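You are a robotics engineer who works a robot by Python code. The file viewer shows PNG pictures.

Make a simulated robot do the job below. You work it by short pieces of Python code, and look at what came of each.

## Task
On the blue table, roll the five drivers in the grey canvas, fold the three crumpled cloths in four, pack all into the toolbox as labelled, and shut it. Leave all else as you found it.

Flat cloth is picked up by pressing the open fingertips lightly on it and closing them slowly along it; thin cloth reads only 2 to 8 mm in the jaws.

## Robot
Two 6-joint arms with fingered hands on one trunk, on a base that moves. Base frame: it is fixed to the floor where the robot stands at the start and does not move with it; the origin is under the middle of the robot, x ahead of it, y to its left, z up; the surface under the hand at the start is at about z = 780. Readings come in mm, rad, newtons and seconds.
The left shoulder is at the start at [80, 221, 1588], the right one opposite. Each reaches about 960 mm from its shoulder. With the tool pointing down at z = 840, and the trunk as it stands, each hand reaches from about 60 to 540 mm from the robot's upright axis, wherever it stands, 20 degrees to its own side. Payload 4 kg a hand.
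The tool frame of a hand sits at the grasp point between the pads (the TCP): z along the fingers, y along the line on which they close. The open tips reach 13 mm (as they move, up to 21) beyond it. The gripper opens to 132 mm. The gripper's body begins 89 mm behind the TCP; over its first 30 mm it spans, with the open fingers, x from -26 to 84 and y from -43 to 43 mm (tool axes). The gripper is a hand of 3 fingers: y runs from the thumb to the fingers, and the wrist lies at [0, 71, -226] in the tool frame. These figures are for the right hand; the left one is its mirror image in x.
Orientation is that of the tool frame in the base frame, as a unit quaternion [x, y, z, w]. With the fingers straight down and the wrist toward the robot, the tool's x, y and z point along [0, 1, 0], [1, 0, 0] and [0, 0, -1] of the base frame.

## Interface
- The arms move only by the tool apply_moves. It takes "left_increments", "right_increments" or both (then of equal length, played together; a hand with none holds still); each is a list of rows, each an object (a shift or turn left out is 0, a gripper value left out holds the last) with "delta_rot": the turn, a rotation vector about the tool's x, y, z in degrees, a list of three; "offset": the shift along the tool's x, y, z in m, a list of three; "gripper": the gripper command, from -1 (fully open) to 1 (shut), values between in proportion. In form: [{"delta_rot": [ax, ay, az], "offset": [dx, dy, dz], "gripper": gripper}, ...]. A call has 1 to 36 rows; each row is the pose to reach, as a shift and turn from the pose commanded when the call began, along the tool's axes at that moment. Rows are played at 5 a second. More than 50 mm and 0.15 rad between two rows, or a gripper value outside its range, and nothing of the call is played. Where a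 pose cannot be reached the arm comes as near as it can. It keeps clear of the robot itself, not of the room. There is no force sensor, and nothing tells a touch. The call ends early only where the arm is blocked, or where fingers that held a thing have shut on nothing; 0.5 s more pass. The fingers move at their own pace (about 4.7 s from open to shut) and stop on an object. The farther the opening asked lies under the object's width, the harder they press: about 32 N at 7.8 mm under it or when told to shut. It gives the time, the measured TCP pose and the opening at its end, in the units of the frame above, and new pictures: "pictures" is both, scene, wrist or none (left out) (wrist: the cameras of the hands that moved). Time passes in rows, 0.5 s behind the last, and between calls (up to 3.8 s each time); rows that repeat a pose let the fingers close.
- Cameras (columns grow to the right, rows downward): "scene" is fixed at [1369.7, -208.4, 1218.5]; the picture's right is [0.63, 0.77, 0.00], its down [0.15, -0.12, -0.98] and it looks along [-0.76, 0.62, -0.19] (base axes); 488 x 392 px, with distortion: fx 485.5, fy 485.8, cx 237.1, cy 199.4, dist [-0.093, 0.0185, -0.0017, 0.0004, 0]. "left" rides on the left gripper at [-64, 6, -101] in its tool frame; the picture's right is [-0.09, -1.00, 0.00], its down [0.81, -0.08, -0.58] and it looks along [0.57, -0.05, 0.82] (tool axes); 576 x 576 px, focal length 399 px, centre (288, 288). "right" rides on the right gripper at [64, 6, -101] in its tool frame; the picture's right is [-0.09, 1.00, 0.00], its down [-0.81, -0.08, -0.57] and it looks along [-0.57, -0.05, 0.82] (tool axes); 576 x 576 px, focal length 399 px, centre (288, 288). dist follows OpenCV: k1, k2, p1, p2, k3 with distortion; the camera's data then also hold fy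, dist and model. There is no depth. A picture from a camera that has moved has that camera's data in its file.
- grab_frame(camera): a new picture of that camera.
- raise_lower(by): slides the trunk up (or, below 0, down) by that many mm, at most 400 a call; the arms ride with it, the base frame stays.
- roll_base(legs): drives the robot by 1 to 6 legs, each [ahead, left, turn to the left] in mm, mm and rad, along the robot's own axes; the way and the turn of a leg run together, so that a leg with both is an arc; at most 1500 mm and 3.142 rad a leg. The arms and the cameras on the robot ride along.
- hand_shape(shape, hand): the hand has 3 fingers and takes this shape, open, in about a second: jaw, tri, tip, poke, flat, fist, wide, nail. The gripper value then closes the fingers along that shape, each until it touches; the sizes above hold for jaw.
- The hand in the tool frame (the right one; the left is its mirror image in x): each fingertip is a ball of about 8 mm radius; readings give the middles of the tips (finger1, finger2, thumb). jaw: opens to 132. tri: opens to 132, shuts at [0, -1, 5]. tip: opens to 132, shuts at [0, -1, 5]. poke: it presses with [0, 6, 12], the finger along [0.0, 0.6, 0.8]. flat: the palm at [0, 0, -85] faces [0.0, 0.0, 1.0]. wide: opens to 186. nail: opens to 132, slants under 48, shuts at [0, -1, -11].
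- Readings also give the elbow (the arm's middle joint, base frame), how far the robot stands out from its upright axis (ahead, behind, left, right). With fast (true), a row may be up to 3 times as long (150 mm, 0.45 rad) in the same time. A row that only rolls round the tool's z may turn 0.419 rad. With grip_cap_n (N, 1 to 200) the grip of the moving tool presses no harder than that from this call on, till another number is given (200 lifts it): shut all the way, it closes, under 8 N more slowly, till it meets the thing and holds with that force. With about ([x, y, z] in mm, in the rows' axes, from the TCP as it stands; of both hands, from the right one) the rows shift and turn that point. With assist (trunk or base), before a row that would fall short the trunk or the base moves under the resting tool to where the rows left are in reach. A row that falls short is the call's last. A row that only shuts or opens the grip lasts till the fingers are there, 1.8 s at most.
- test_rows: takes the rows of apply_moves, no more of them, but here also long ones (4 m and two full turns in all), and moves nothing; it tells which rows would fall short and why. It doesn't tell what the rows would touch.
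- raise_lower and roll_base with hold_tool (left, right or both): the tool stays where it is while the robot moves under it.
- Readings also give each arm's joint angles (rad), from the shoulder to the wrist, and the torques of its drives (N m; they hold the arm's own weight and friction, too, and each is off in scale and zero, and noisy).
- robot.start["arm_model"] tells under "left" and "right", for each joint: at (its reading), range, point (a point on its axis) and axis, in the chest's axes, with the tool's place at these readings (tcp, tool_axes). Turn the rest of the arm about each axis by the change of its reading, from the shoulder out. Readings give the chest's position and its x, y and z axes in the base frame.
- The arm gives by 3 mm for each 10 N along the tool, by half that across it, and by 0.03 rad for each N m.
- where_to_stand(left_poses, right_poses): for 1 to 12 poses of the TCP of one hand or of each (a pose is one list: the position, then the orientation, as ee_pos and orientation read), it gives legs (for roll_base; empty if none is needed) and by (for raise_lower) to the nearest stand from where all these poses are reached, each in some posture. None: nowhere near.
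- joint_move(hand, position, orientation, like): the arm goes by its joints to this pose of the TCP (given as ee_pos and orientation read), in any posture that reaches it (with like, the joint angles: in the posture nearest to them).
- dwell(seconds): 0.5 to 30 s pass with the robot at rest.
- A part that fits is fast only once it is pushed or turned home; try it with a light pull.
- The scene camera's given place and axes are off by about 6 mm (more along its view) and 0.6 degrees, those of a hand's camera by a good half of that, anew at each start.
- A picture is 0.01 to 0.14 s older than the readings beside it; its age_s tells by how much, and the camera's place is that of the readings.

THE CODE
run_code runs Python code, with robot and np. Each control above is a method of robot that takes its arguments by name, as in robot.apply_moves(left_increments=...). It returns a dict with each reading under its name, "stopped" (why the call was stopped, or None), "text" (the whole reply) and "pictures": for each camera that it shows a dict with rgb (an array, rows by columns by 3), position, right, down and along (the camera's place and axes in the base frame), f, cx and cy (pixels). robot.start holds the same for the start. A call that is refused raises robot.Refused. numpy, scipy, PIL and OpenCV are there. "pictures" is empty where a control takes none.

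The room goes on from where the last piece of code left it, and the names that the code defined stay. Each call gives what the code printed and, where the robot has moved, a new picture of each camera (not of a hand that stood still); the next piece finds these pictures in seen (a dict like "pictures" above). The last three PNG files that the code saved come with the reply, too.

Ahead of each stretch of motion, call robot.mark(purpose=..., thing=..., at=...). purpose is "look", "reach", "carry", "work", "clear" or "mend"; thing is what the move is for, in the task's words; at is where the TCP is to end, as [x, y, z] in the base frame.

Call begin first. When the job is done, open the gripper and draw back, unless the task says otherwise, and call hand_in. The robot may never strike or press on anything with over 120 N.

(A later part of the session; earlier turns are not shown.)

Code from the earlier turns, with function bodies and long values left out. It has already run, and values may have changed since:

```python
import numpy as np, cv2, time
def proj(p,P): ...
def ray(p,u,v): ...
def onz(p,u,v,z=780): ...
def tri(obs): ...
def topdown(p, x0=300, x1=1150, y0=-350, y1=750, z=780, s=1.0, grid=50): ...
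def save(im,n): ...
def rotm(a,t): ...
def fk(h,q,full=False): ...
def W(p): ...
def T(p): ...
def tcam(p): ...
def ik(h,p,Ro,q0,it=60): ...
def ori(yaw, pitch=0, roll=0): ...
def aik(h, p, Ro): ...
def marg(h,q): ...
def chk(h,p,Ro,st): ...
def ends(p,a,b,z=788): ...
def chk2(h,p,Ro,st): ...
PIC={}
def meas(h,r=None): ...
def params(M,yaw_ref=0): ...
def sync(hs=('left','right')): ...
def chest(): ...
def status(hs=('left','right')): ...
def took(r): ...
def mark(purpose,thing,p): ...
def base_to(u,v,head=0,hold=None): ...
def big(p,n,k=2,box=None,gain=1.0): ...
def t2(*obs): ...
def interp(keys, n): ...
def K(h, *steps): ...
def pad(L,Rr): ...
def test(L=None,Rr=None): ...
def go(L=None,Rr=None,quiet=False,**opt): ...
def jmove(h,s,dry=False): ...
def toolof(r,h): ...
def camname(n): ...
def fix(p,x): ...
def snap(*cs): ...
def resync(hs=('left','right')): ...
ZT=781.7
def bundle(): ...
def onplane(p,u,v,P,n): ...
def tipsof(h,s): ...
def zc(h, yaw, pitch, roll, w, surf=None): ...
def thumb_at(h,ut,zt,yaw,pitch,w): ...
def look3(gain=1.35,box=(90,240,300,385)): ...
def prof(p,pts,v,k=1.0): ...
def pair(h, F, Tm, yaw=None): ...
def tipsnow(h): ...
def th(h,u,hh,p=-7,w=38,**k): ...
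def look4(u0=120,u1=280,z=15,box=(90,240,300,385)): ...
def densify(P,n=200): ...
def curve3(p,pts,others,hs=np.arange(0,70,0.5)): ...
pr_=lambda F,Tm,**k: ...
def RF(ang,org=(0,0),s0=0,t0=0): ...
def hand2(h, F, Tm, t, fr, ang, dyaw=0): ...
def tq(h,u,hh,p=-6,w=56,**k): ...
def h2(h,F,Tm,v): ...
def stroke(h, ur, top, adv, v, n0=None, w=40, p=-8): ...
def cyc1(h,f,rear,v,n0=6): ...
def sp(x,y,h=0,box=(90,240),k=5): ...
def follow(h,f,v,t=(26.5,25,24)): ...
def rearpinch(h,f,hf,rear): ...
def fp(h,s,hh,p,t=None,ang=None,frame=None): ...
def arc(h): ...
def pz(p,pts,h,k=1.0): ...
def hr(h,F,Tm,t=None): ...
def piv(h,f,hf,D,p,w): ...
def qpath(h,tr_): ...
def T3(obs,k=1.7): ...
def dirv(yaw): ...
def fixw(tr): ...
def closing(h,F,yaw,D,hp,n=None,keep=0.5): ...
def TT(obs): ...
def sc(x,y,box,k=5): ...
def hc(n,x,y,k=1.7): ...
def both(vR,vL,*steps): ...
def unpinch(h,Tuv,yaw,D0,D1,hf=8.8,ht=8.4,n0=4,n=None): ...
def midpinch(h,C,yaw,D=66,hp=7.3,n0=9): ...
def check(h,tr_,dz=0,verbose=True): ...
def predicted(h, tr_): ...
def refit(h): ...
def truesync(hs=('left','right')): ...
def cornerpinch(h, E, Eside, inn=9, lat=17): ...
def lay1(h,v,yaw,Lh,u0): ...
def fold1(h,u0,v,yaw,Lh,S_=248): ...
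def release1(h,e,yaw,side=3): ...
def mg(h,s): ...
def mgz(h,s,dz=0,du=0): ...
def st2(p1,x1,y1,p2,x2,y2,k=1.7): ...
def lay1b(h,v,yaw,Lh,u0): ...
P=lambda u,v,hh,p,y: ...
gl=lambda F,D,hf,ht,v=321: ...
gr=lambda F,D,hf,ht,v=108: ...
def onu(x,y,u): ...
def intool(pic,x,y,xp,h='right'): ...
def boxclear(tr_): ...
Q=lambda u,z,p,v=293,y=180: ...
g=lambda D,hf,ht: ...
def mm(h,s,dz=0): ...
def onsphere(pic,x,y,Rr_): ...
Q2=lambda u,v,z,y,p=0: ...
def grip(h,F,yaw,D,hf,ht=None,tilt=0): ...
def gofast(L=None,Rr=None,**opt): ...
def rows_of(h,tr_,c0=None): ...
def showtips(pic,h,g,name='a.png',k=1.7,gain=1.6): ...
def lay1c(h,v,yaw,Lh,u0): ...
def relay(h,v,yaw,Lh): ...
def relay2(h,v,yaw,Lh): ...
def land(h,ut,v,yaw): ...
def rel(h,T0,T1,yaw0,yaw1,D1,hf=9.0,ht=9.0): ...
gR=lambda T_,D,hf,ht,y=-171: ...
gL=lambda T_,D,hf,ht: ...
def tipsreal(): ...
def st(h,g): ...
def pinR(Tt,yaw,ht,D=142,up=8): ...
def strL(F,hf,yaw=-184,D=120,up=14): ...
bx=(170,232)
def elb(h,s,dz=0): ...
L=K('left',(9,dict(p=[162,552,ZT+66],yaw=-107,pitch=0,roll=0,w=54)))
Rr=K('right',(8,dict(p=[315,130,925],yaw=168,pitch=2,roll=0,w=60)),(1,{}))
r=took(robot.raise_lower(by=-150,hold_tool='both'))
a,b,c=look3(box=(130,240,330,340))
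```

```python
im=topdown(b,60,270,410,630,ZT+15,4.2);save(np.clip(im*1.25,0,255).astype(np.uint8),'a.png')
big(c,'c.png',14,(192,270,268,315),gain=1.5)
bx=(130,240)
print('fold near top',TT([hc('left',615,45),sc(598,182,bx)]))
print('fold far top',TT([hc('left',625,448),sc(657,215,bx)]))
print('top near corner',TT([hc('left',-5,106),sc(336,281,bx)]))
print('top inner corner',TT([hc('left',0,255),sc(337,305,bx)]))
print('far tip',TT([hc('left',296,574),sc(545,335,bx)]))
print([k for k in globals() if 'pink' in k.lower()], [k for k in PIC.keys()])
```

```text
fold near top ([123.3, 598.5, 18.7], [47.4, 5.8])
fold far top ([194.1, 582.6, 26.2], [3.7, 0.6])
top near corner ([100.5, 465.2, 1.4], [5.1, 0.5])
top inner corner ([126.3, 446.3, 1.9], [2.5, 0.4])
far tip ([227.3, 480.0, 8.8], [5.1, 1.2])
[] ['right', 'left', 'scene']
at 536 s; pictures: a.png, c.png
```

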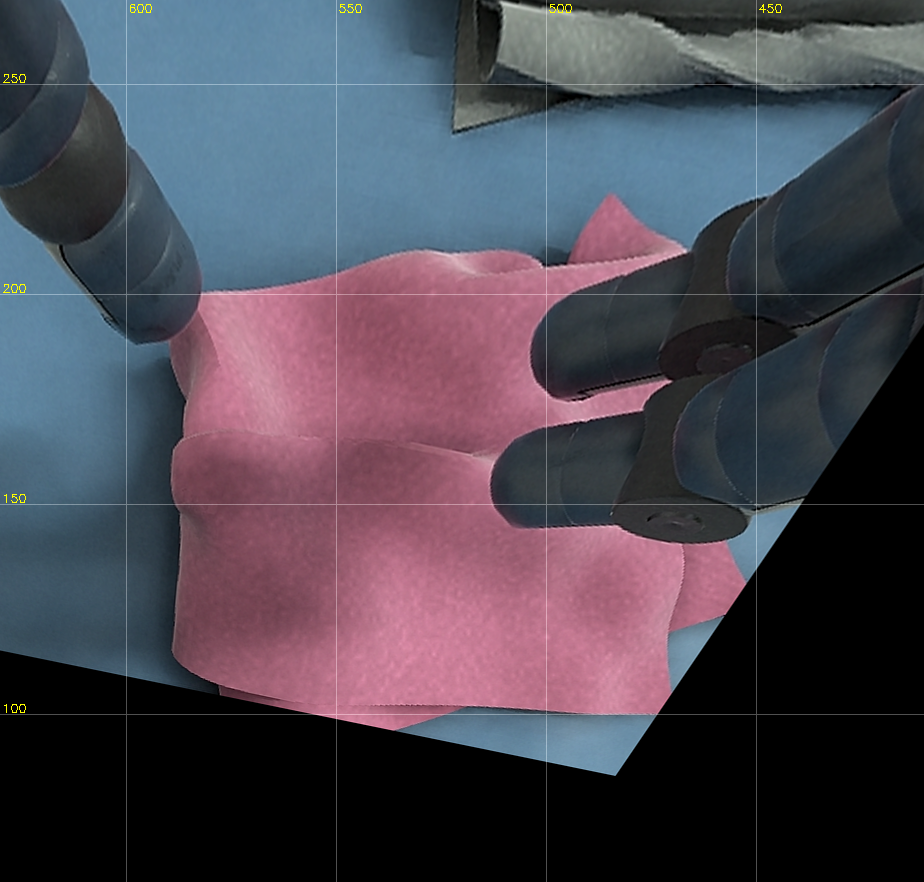

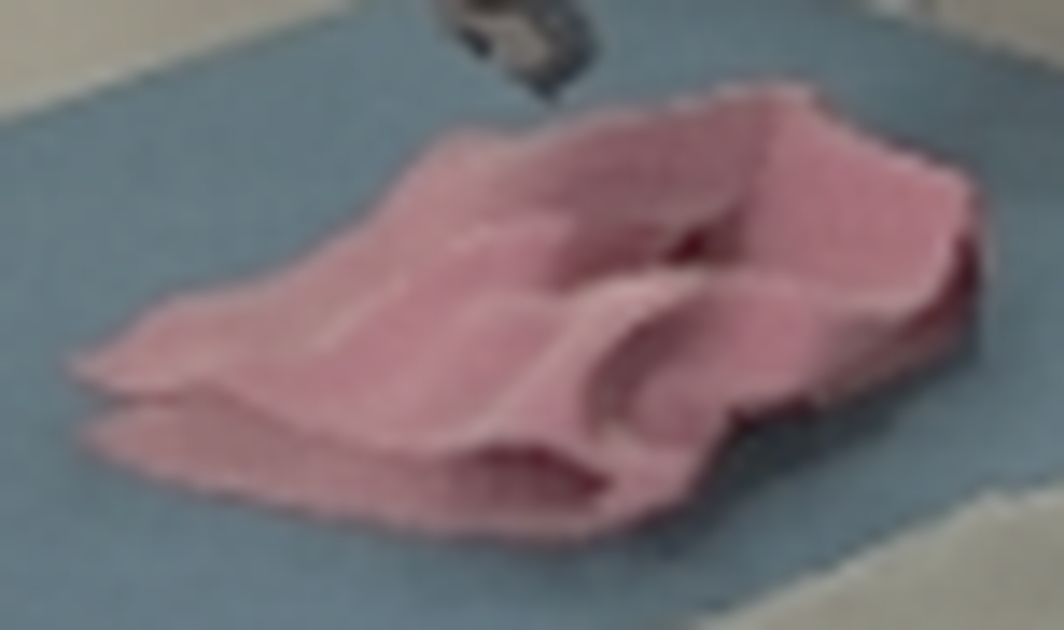

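```python
yp=-90;F=np.array([153.,542.]);D=70
def gp(Fv,D,hf,ht): return grip('left',[153.,Fv],yp,D,hf,ht)
L=fixw(K('left',(3,gp(542,70,30,29)),(3,gp(542,70,10.6,9.2)),(1,{}),(9,gp(548,30,10.4,9.0)),(3,dict(w=0,dv=-4)),(1,dict(w=0))))
print(np.round(L,1))
mark('reach','pink cloth',L[-1][:3])
r=go(L,None,grip_cap_n=25)
a,b,c=look3(box=(130,240,330,340));print(tipsnow('left'))
```

```text
[[ 158.6  559.8  837.8 -101.3    0.7   -0.4   53.9]
 [ 154.9  571.1  826.   -93.8    0.2   -1.2   53.9]
 [ 153.   576.7  815.6  -90.    -0.    -1.6   53.8]
 [ 153.   576.7  807.   -90.    -0.    -1.8   53.8]
 [ 153.   576.7  799.3  -90.    -0.    -1.9   53.8]
 [ 153.   576.7  796.   -90.    -0.    -2.    53.8]
 [ 153.   576.7  796.   -90.    -0.    -2.    53.8]
 [ 153.   576.4  796.   -90.    -0.    -2.1   49.4]
 [ 153.   575.5  796.   -90.    -0.    -2.3   44.9]
 [ 153.   574.1  796.   -90.    -0.    -2.6   40.5]
 [ 153.   572.4  795.9  -90.    -0.    -3.1   36. ]
 [ 153.   570.4  795.9  -90.    -0.    -3.5   31.6]
 [ 153.   568.4  795.9  -90.    -0.    -3.9   27.1]
 [ 153.   566.4  795.8  -90.    -0.    -4.3   22.7]
 [ 153.   564.5  795.8  -90.    -0.    -4.5   18.2]
 [ 153.   562.9  795.8  -90.    -0.    -4.6   13.8]
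 [ 153.   561.3  795.8  -90.    -0.    -4.6    9.2]
 [ 153.   559.7  795.8  -90.    -0.    -4.6    4.6]
 [ 153.   558.9  795.8  -90.    -0.    -4.6    0. ]
 [ 153.   558.9  795.8  -90.    -0.    -4.6    0. ]]
left: 20 rows, step 17 mm 0.132 rad, margin 0.10, dq 0.08, elbow v 586, bad []
left: at [153.1 559.2 797.6] ang [-89.9  -0.1  -4.8] err [0.1 0.2 1.8] [ 0.1 -0.1 -0.2] w 15.6 (cmd 0) tips [[-11.3, 11.5, 2.5], [12.3, 11.9, 2.6], [0.8, -6.4, -1.7]]
    q [-0.227, -0.269, 0.0, 2.065, -0.632, -1.885, -1.517] tq [-2.87, 5.53, 0.63, 7.19, -0.02, -0.07, 0.11]
t 540.7 chest [-197.7  349.1 1360.9] stopped None
[[141.8, 547.5, 14.4], [165.4, 547.1, 14.3], [153.9, 565.7, 17.1]]
at 541 s; pictures: scene, left, a.png, b.png, c.png
```

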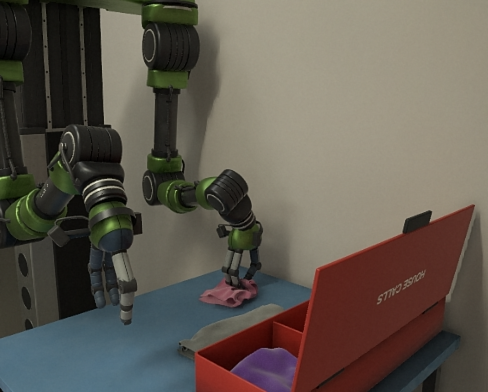

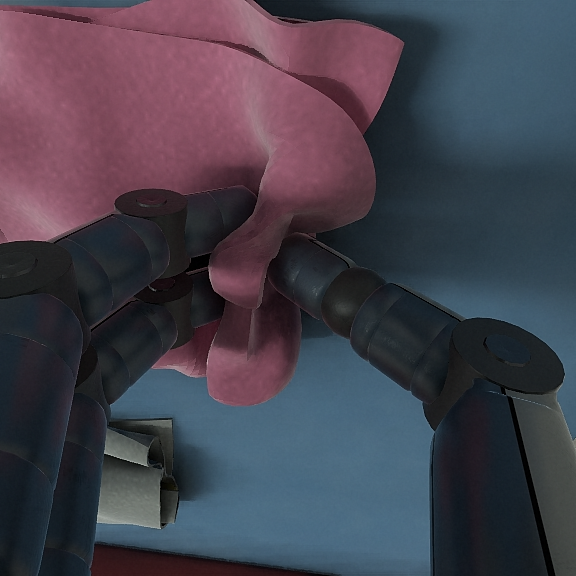

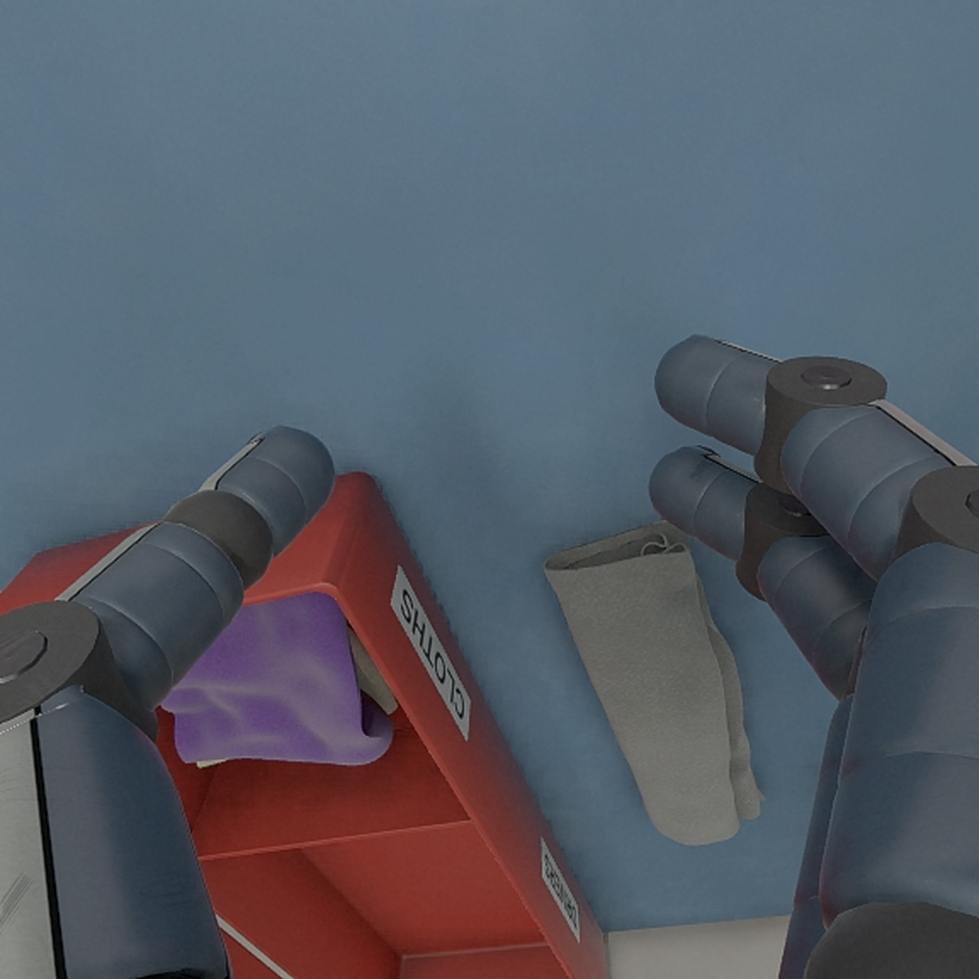

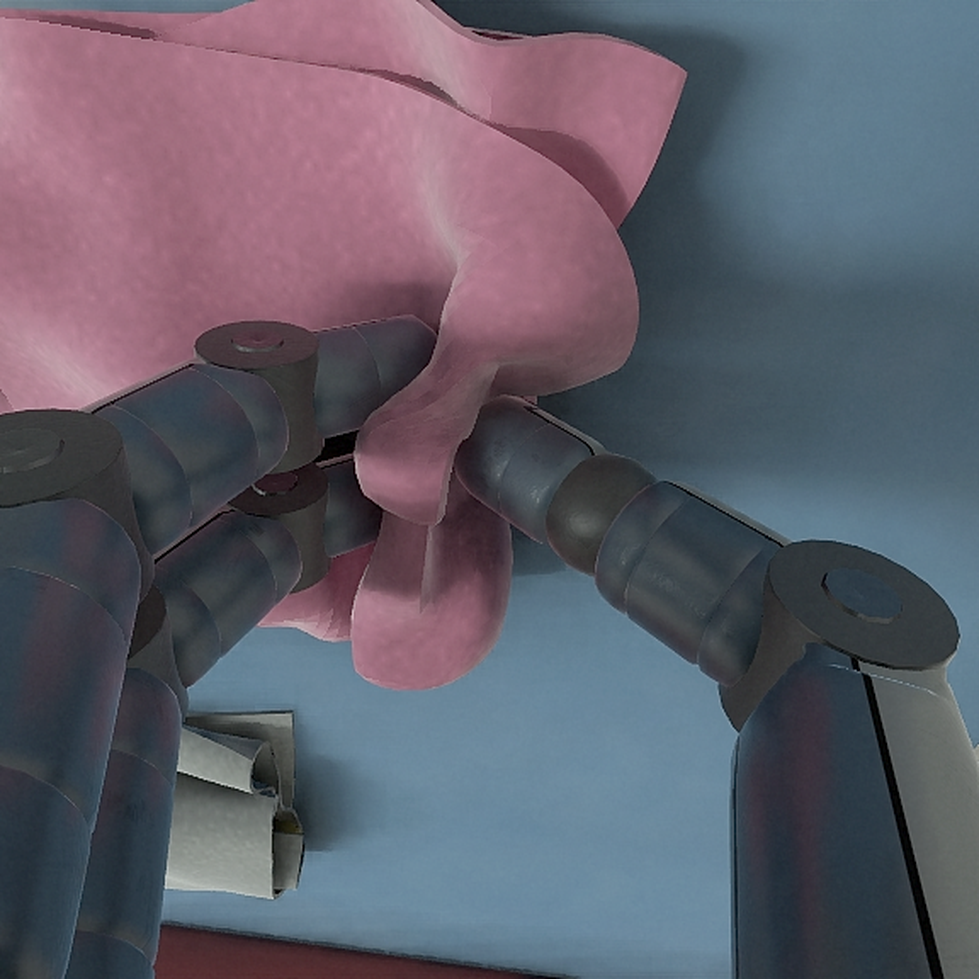

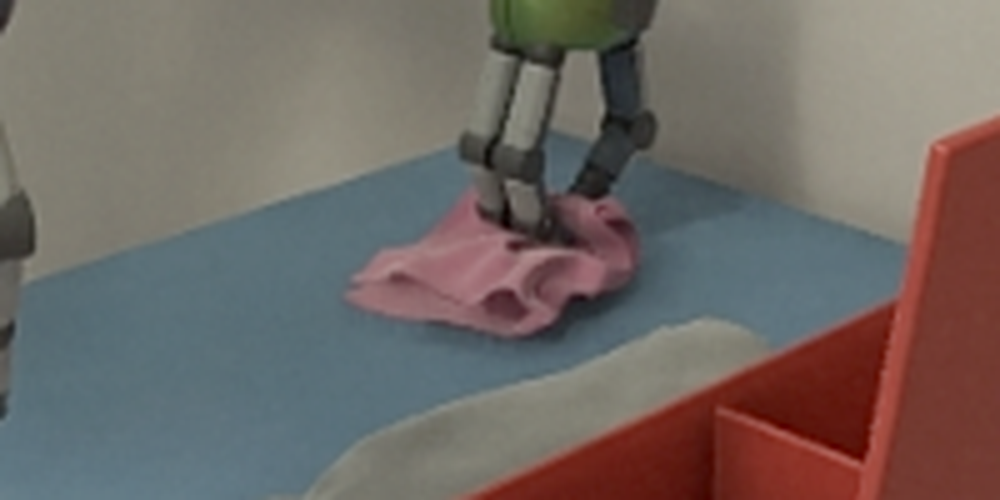

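```python
L=K('left',(3,dict(dz=45,dv=-8,yaw=-98,pitch=2)),(5,dict(p=[200,505,ZT+155],yaw=-122,pitch=3,roll=0)))
mark('carry','pink cloth',[500,293,850])
r=go(L,None)
a,b,c=look3(box=(130,200,330,340));print(tipsnow('left'))
```

```text
left: 8 rows, step 29 mm 0.107 rad, margin 0.08, dq 0.11, elbow v 587, bad []
left: at [200.1 505.2 937.4] ang [-121.8    2.7    0.2] err [0.1 0.2 0.7] [ 0.2 -0.3  0.2] w 12.8 (cmd 0) tips [[-11.5, 13.1, 3.2], [11.7, 12.2, 4.0], [0.1, -6.3, 0.3]]
    q [-0.435, -0.093, 0.0, 2.316, -0.78, -1.946, -2.08] tq [-2.18, 10.4, 0.3, 8.73, -0.35, 0.24, -0.02]
t 542.8 chest [-197.   348.8 1360.9] stopped None
[[183.6, 500.1, 151.7], [203.8, 488.7, 151.8], [203.6, 510.5, 155.6]]
at 544 s; pictures: scene, left, a.png, b.png, c.png
```

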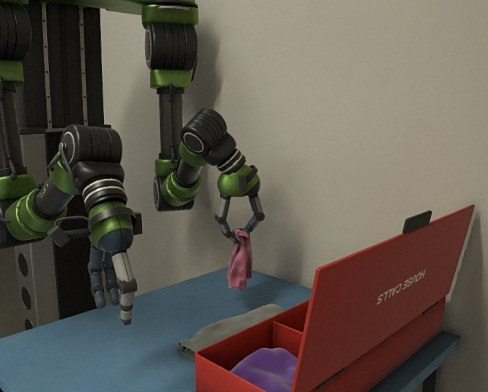

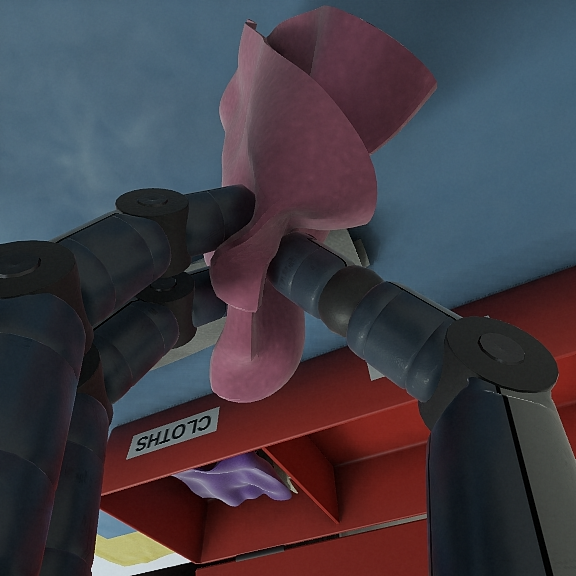

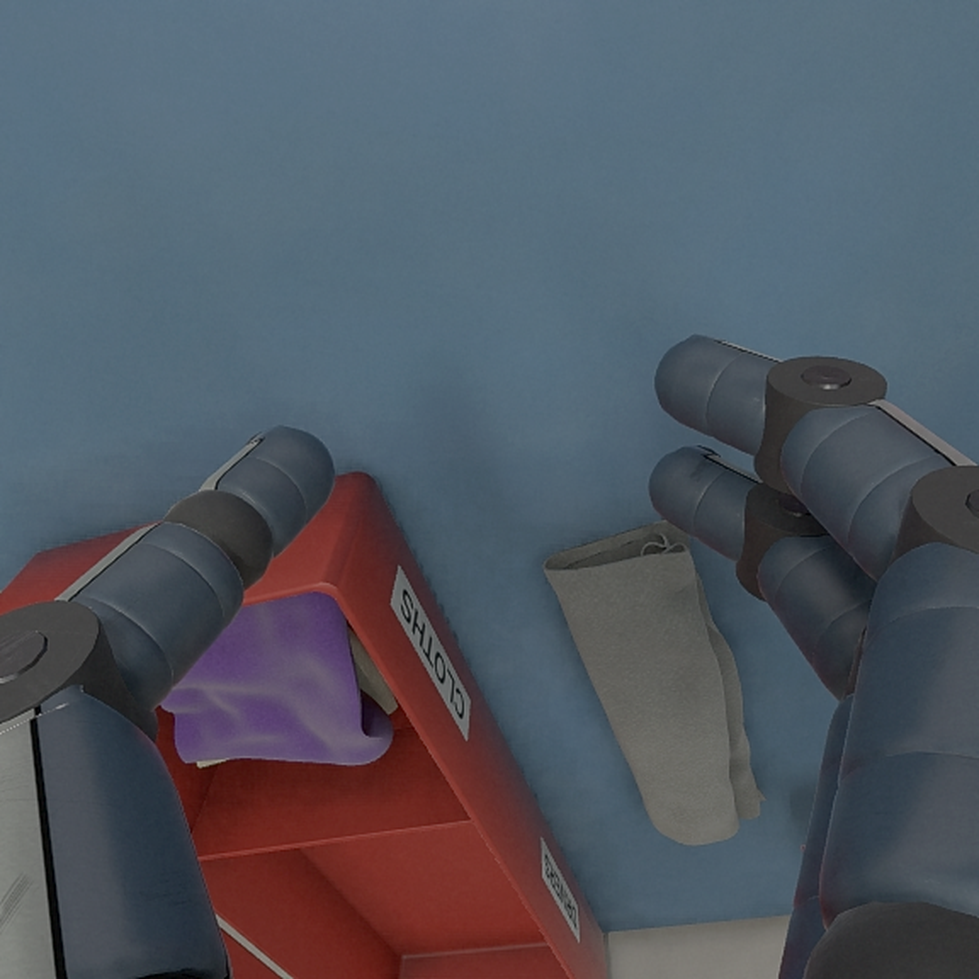

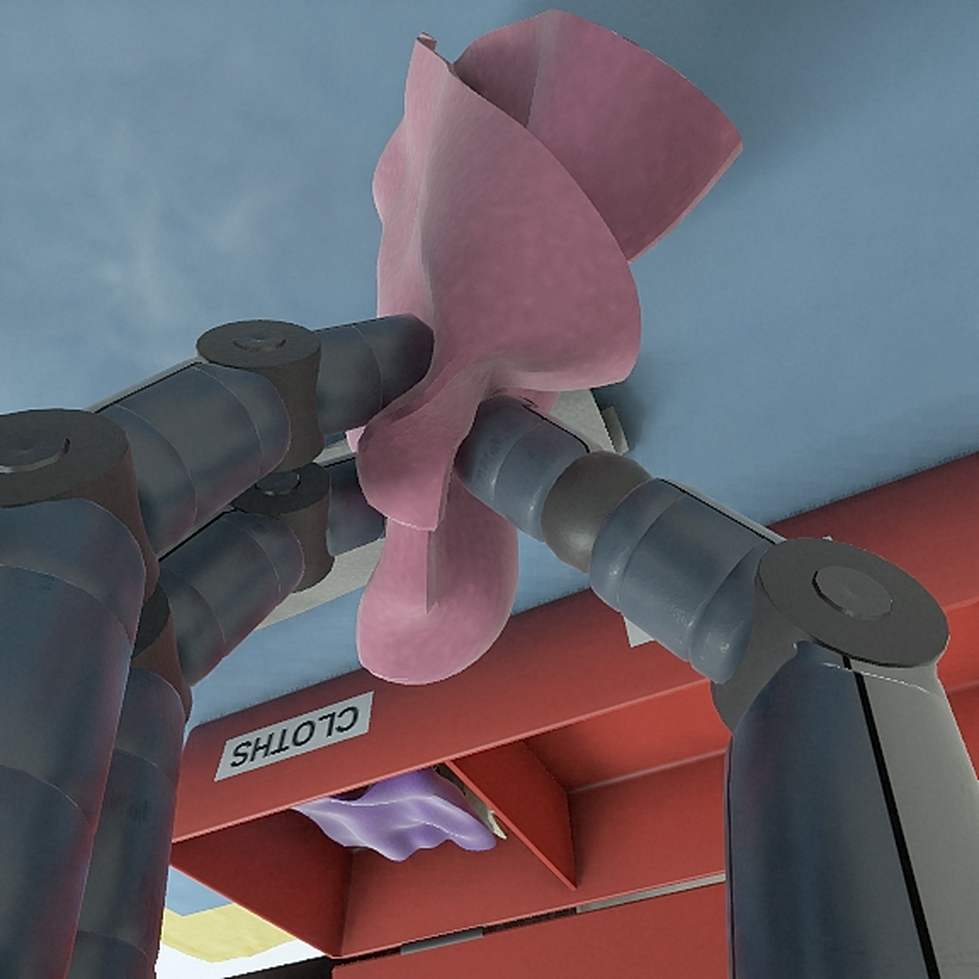

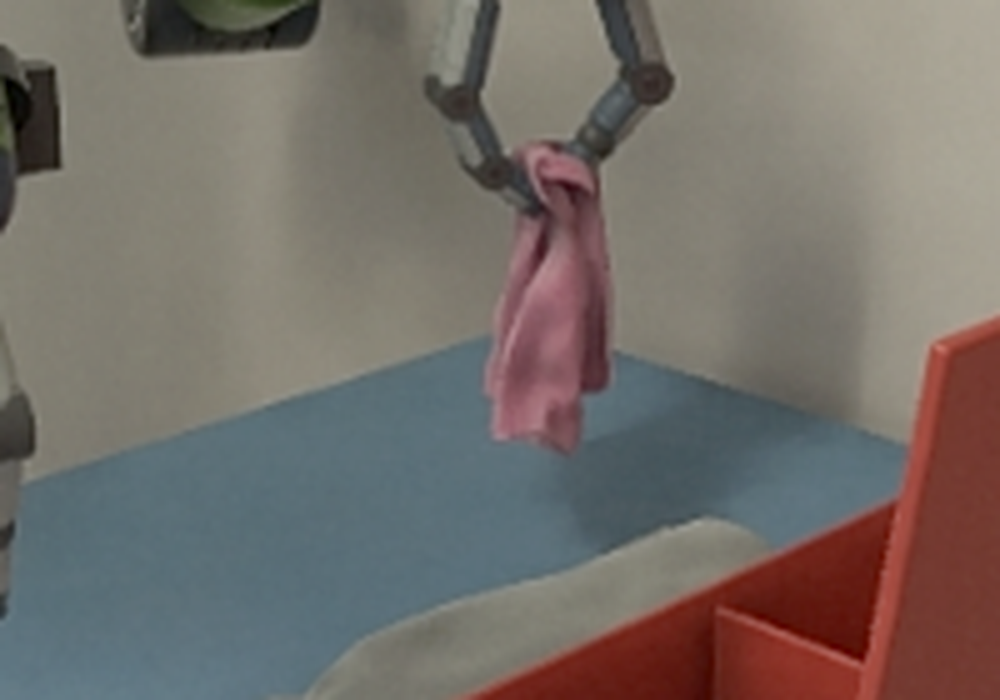

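```python
L=K('left',(4,dict(p=[270,410,985],yaw=-148,pitch=2)),(5,dict(p=[345,310,1000],yaw=-180,pitch=0)))
r=go(L,None)
a,b,c=look3(box=(130,170,330,340));print(tipsnow('left'))
```

```text
left: 9 rows, step 37 mm 0.137 rad, margin 0.08, dq 0.09, elbow v 558, bad []
left: at [345.1 309.1 999.7] ang [-180.1   -0.2   -0.1] err [ 0.1 -0.9 -0.3] [-0.1 -0.2 -0.1] w 11.7 (cmd 0) tips [[-11.5, 13.1, 3.2], [12.6, 11.1, 3.7], [0.3, -5.2, -1.1]]
    q [-0.586, 0.415, 0.0, 1.864, -0.36, -1.662, -2.707] tq [-2.16, 21.89, 0.6, 8.83, -0.18, 0.51, 0.04]
t 546.1 chest [-196.5  348.4 1360.9] stopped None
[[332.0, 320.6, 214.8], [334.0, 296.5, 214.4], [350.3, 308.8, 219.1]]
at 547 s; pictures: scene, left, a.png, b.png, c.png
```

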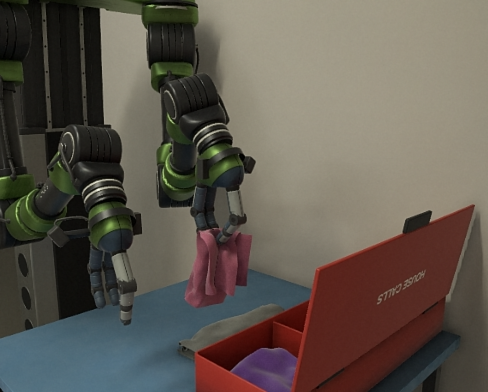

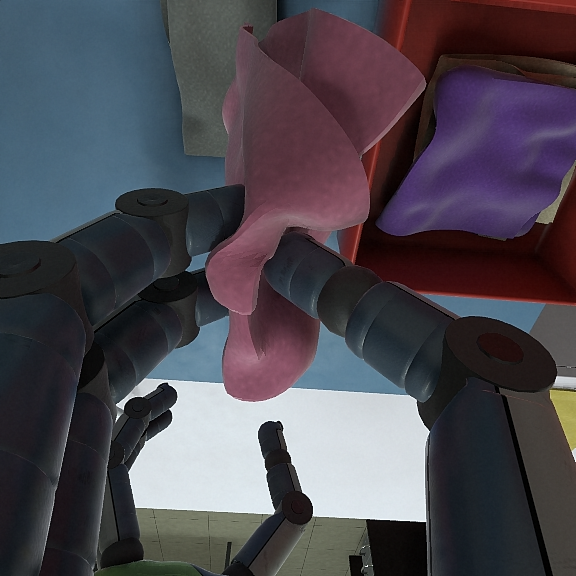

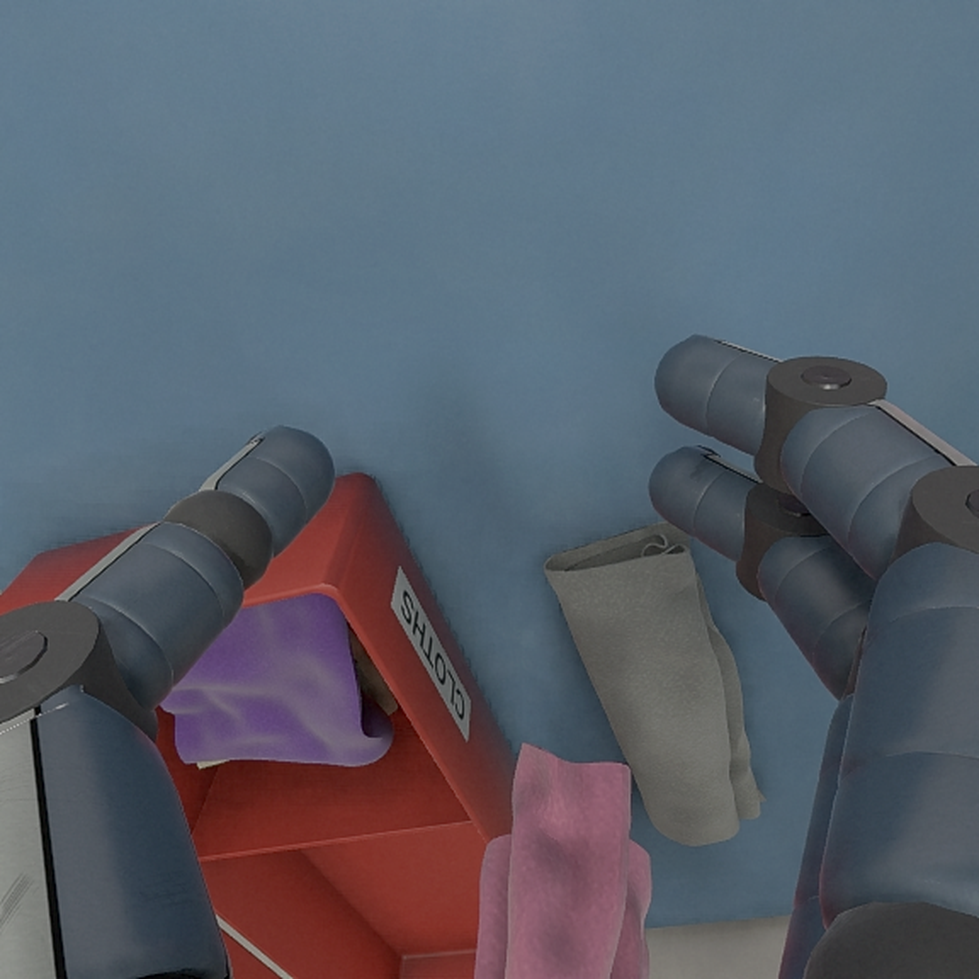

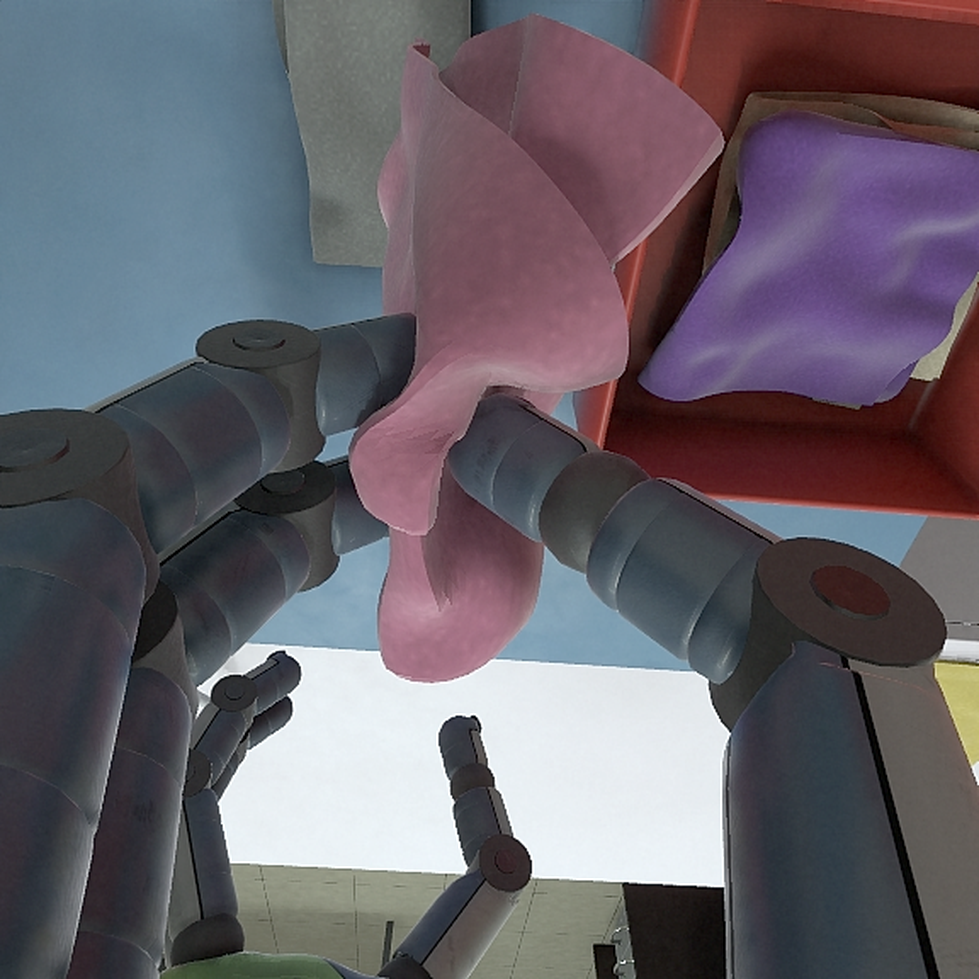

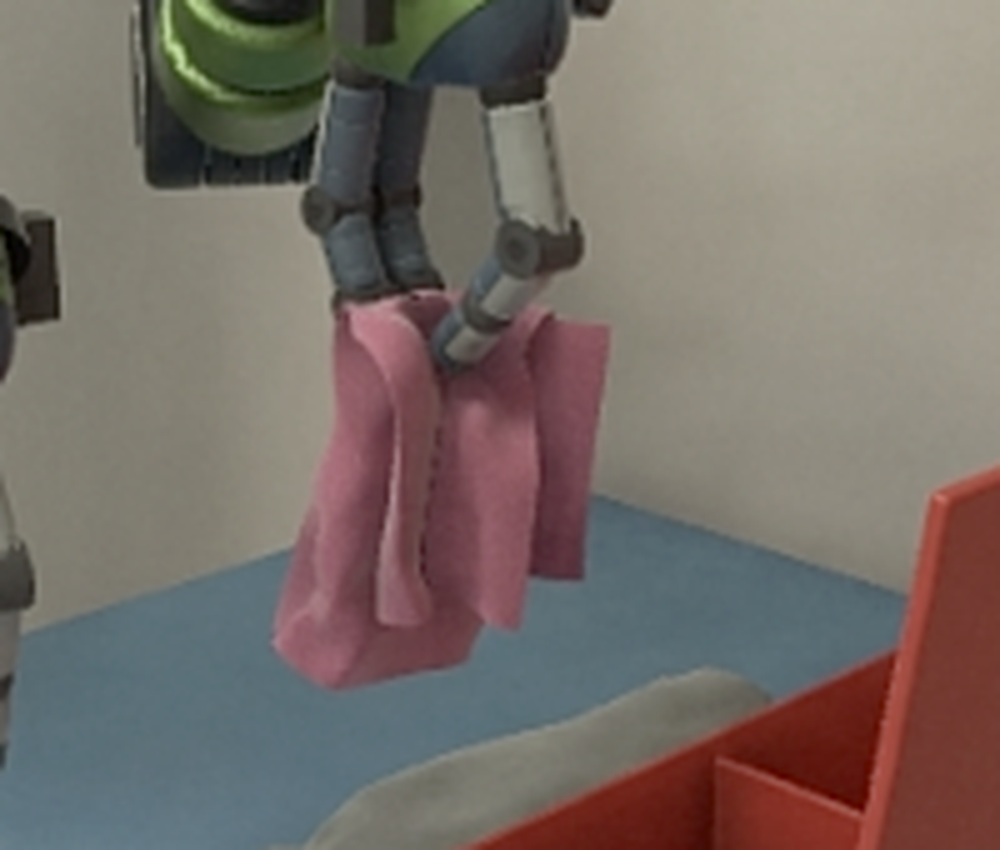

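```python
bx=(130,170)
print('inner apex',TT([hc('left',724,140),sc(610,325,bx)]))
print('outer apex open side',TT([hc('left',626,365),sc(550,313,bx)]))
print('fold-side apex',TT([hc('left',430,680),sc(375,310,bx)]))
print('finger half fold-side corner',TT([hc('right',524,744),sc(335,688,bx)]))
print('finger half fold-side 2',TT([hc('right',629,765),sc(274,645,bx)]))
print('thumb half fold-side',TT([hc('right',490,842),sc(410,625,bx)]))
print('finger half open corner',TT([hc('left',420,45),sc(470,660,bx)]),TT([hc('left',420,45),sc(480,630,bx)]))
big(c,'c.png',12,(175,218,265,315),gain=1.5)
big(b,'b.png',4,(200,0,450,250),gain=1.5)
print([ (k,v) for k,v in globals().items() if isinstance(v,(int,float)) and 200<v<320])
```

```text
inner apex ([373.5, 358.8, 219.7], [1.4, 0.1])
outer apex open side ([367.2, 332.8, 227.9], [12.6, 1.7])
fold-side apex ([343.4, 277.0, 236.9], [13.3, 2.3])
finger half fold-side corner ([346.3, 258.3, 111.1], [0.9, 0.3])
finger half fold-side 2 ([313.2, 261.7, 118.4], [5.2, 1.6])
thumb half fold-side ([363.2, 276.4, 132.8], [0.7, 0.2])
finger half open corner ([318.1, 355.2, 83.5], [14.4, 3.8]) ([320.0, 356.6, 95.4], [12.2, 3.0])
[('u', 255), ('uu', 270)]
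at 547 s; pictures: c.png, b.png
```

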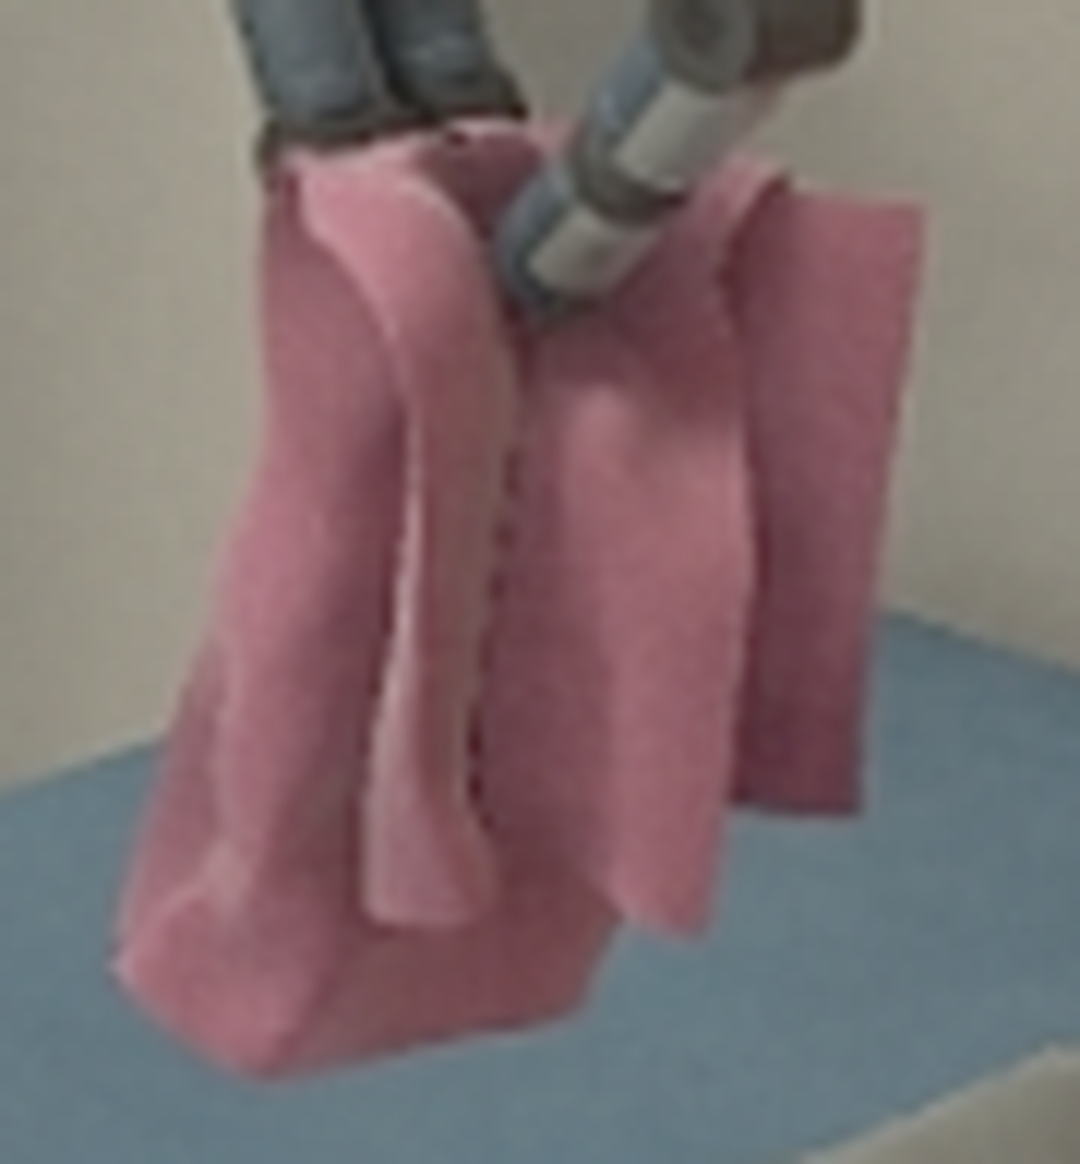

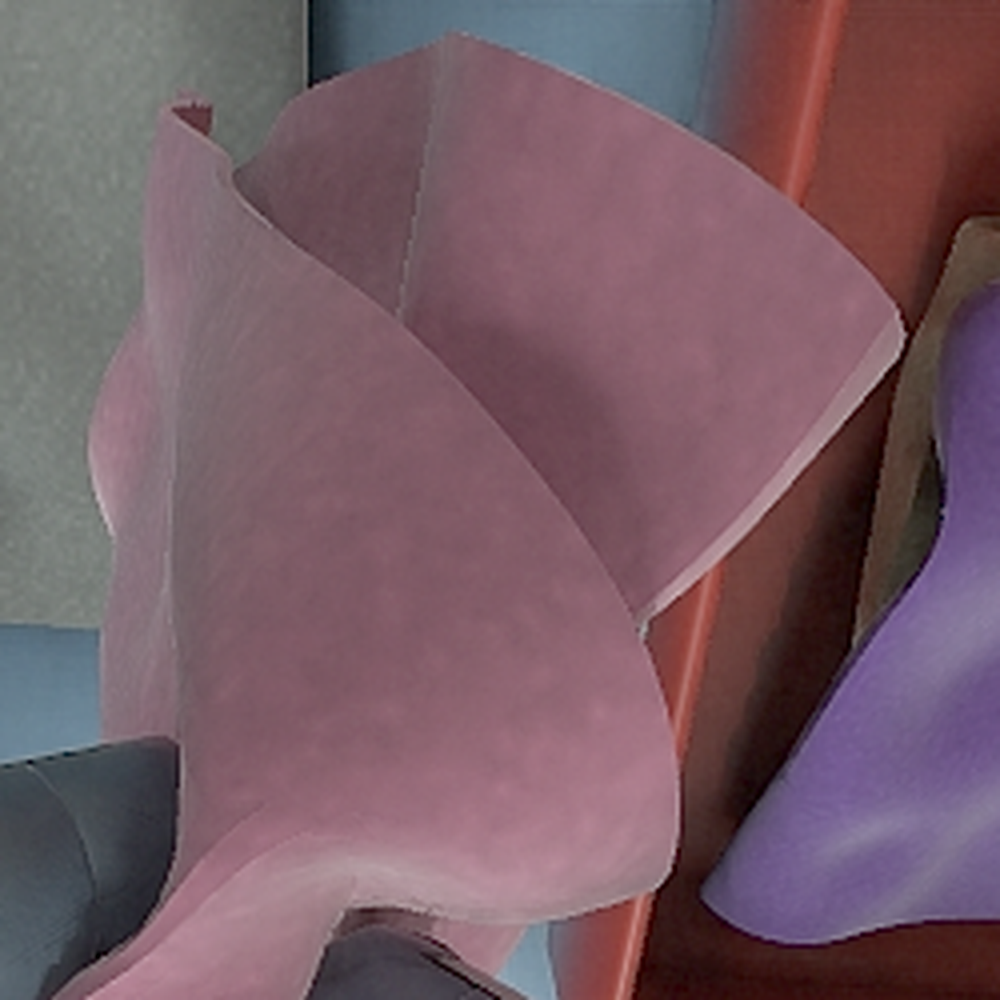

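```python
QL=lambda u,z,p,v=294:dict(p=[u,v,z],pitch=p,yaw=-180,roll=0)
L=K('left',(4,QL(468,1004,3)),(2,QL(505,986,11)),(2,QL(533,958,19)),(2,QL(547,933,25)))
print(boxclear(L))
r=go(L,None)
a,b,c=look3(box=(170,232,430,392));print(tipsnow('left'))
```

```text
{'front': np.float64(125.3), 'front2': np.float64(128.1), 'back': np.float64(68.8), 'lid': np.float64(22.2)}
left: 10 rows, step 36 mm 0.081 rad, margin 0.29, dq 0.13, elbow v 461, bad []
left: at [547.4 293.6 932.6] ang [-179.9   24.9    0.1] err [ 0.4 -0.4 -0.4] [ 0.1 -0.1  0.1] w 11.4 (cmd 0) tips [[-11.5, 11.6, 3.7], [12.6, 11.1, 3.7], [0.9, -5.8, -0.3]]
    q [-0.501, 0.571, 0.0, 1.237, -0.632, -0.831, -2.457] tq [-2.12, 27.32, 0.44, 10.62, -0.37, 0.52, -0.03]
t 549.9 chest [-195.9  348.2 1360.9] stopped None
[[538.4, 305.1, 142.7], [538.9, 281.0, 142.9], [552.6, 292.7, 153.6]]
at 550 s; pictures: scene, left, a.png, b.png, c.png
```

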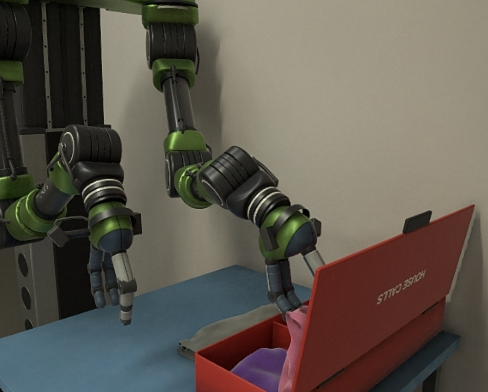

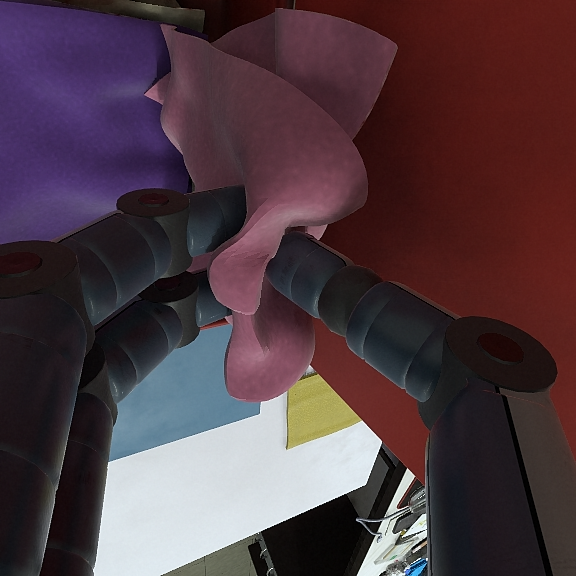

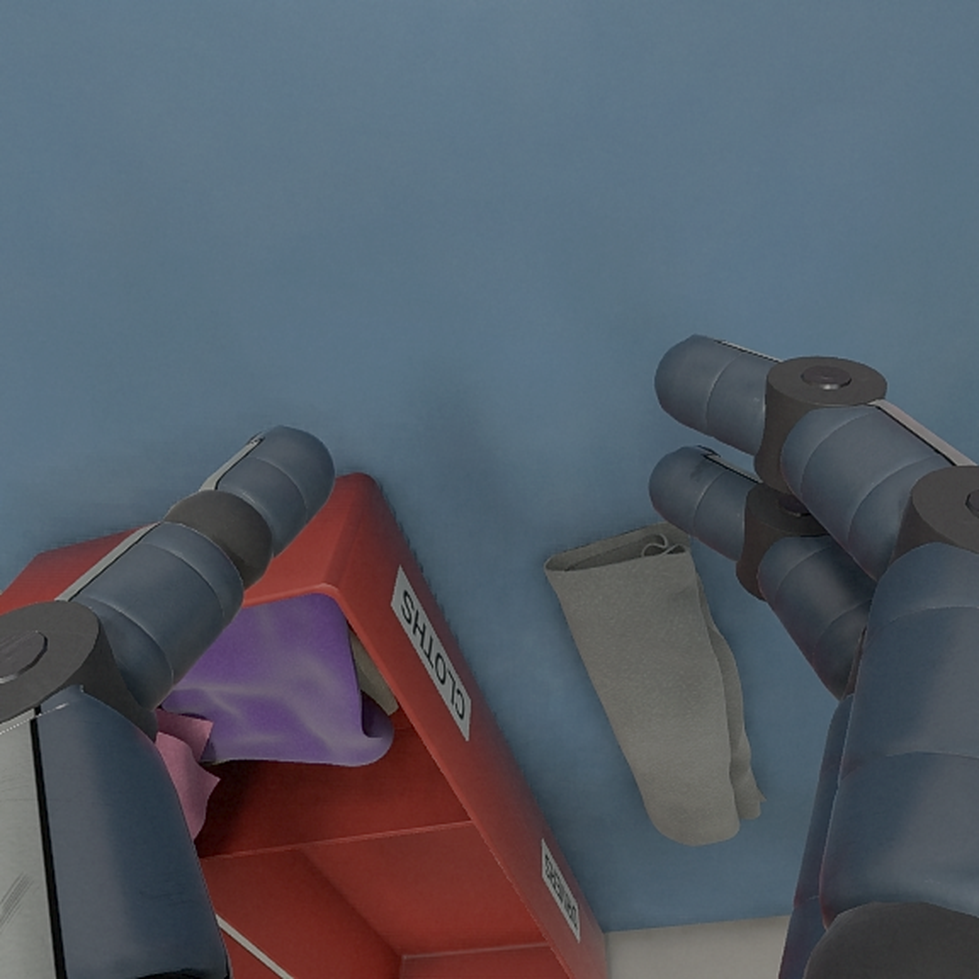

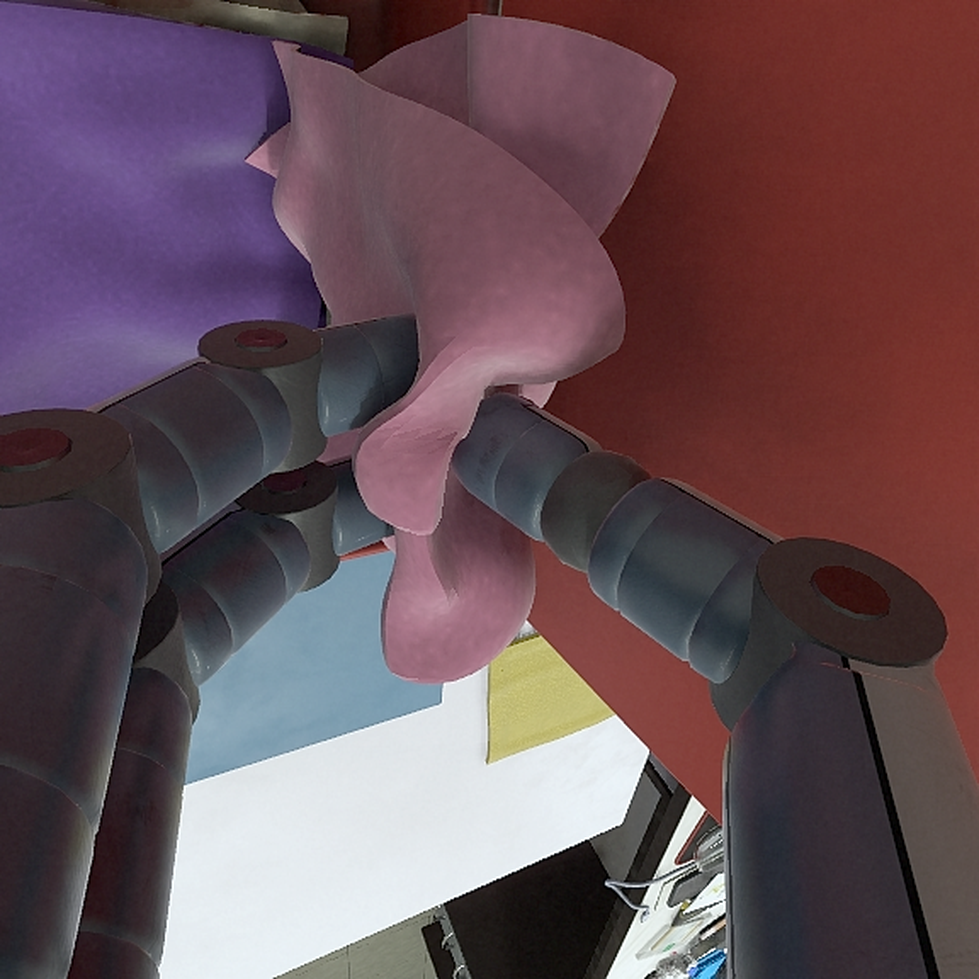

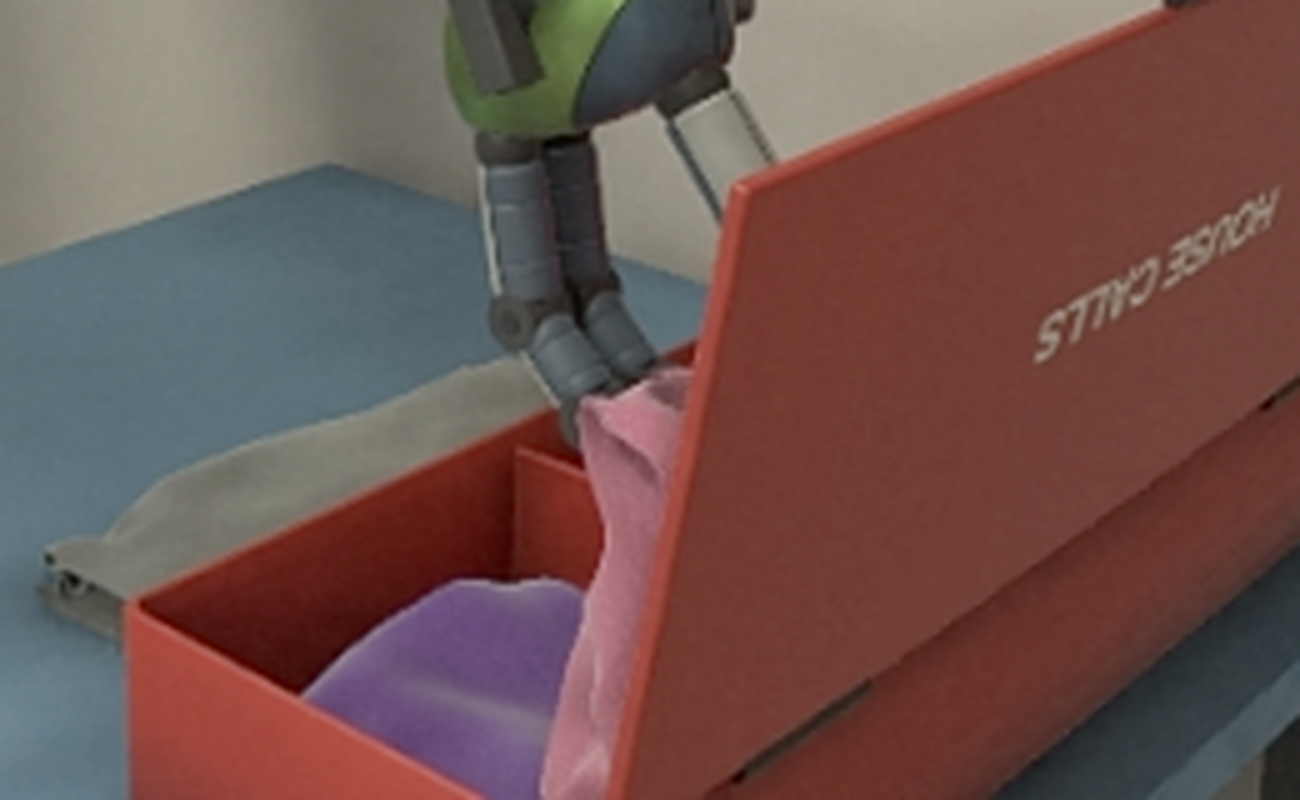

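```python
L=K('left',(2,QL(526,925,26)),(2,QL(498,906,26)),(2,QL(478,878,19)),(2,QL(470,850,9)))
print(boxclear(L))
r=go(L,None)
a,b,c=look3(box=(170,232,430,392));print(tipsnow('left'))
```

```text
{'front': np.float64(27.8), 'front2': np.float64(30.5), 'back': np.float64(69.7), 'lid': np.float64(30.9)}
left: 8 rows, step 18 mm 0.099 rad, margin 0.49, dq 0.08, elbow v 471, bad []
left: at [469.6 294.7 849.8] ang [-179.8    8.9    0.1] err [-0.4  0.7 -0.2] [ 0.2 -0.1  0.1] w 11.6 (cmd 0) tips [[-11.5, 11.6, 3.7], [12.6, 11.1, 3.7], [0.4, -4.8, -0.1]]
    q [-0.52, 0.494, 0.0, 1.23, -0.468, -0.993, -2.513] tq [-2.23, 26.31, 0.25, 9.86, -0.31, 0.41, -0.01]
t 552.0 chest [-195.8  348.1 1360.9] stopped None
[[458.6, 306.1, 62.7], [459.2, 282.0, 62.7], [474.3, 294.3, 68.9]]
at 552 s; pictures: scene, left, a.png, b.png, c.png
```

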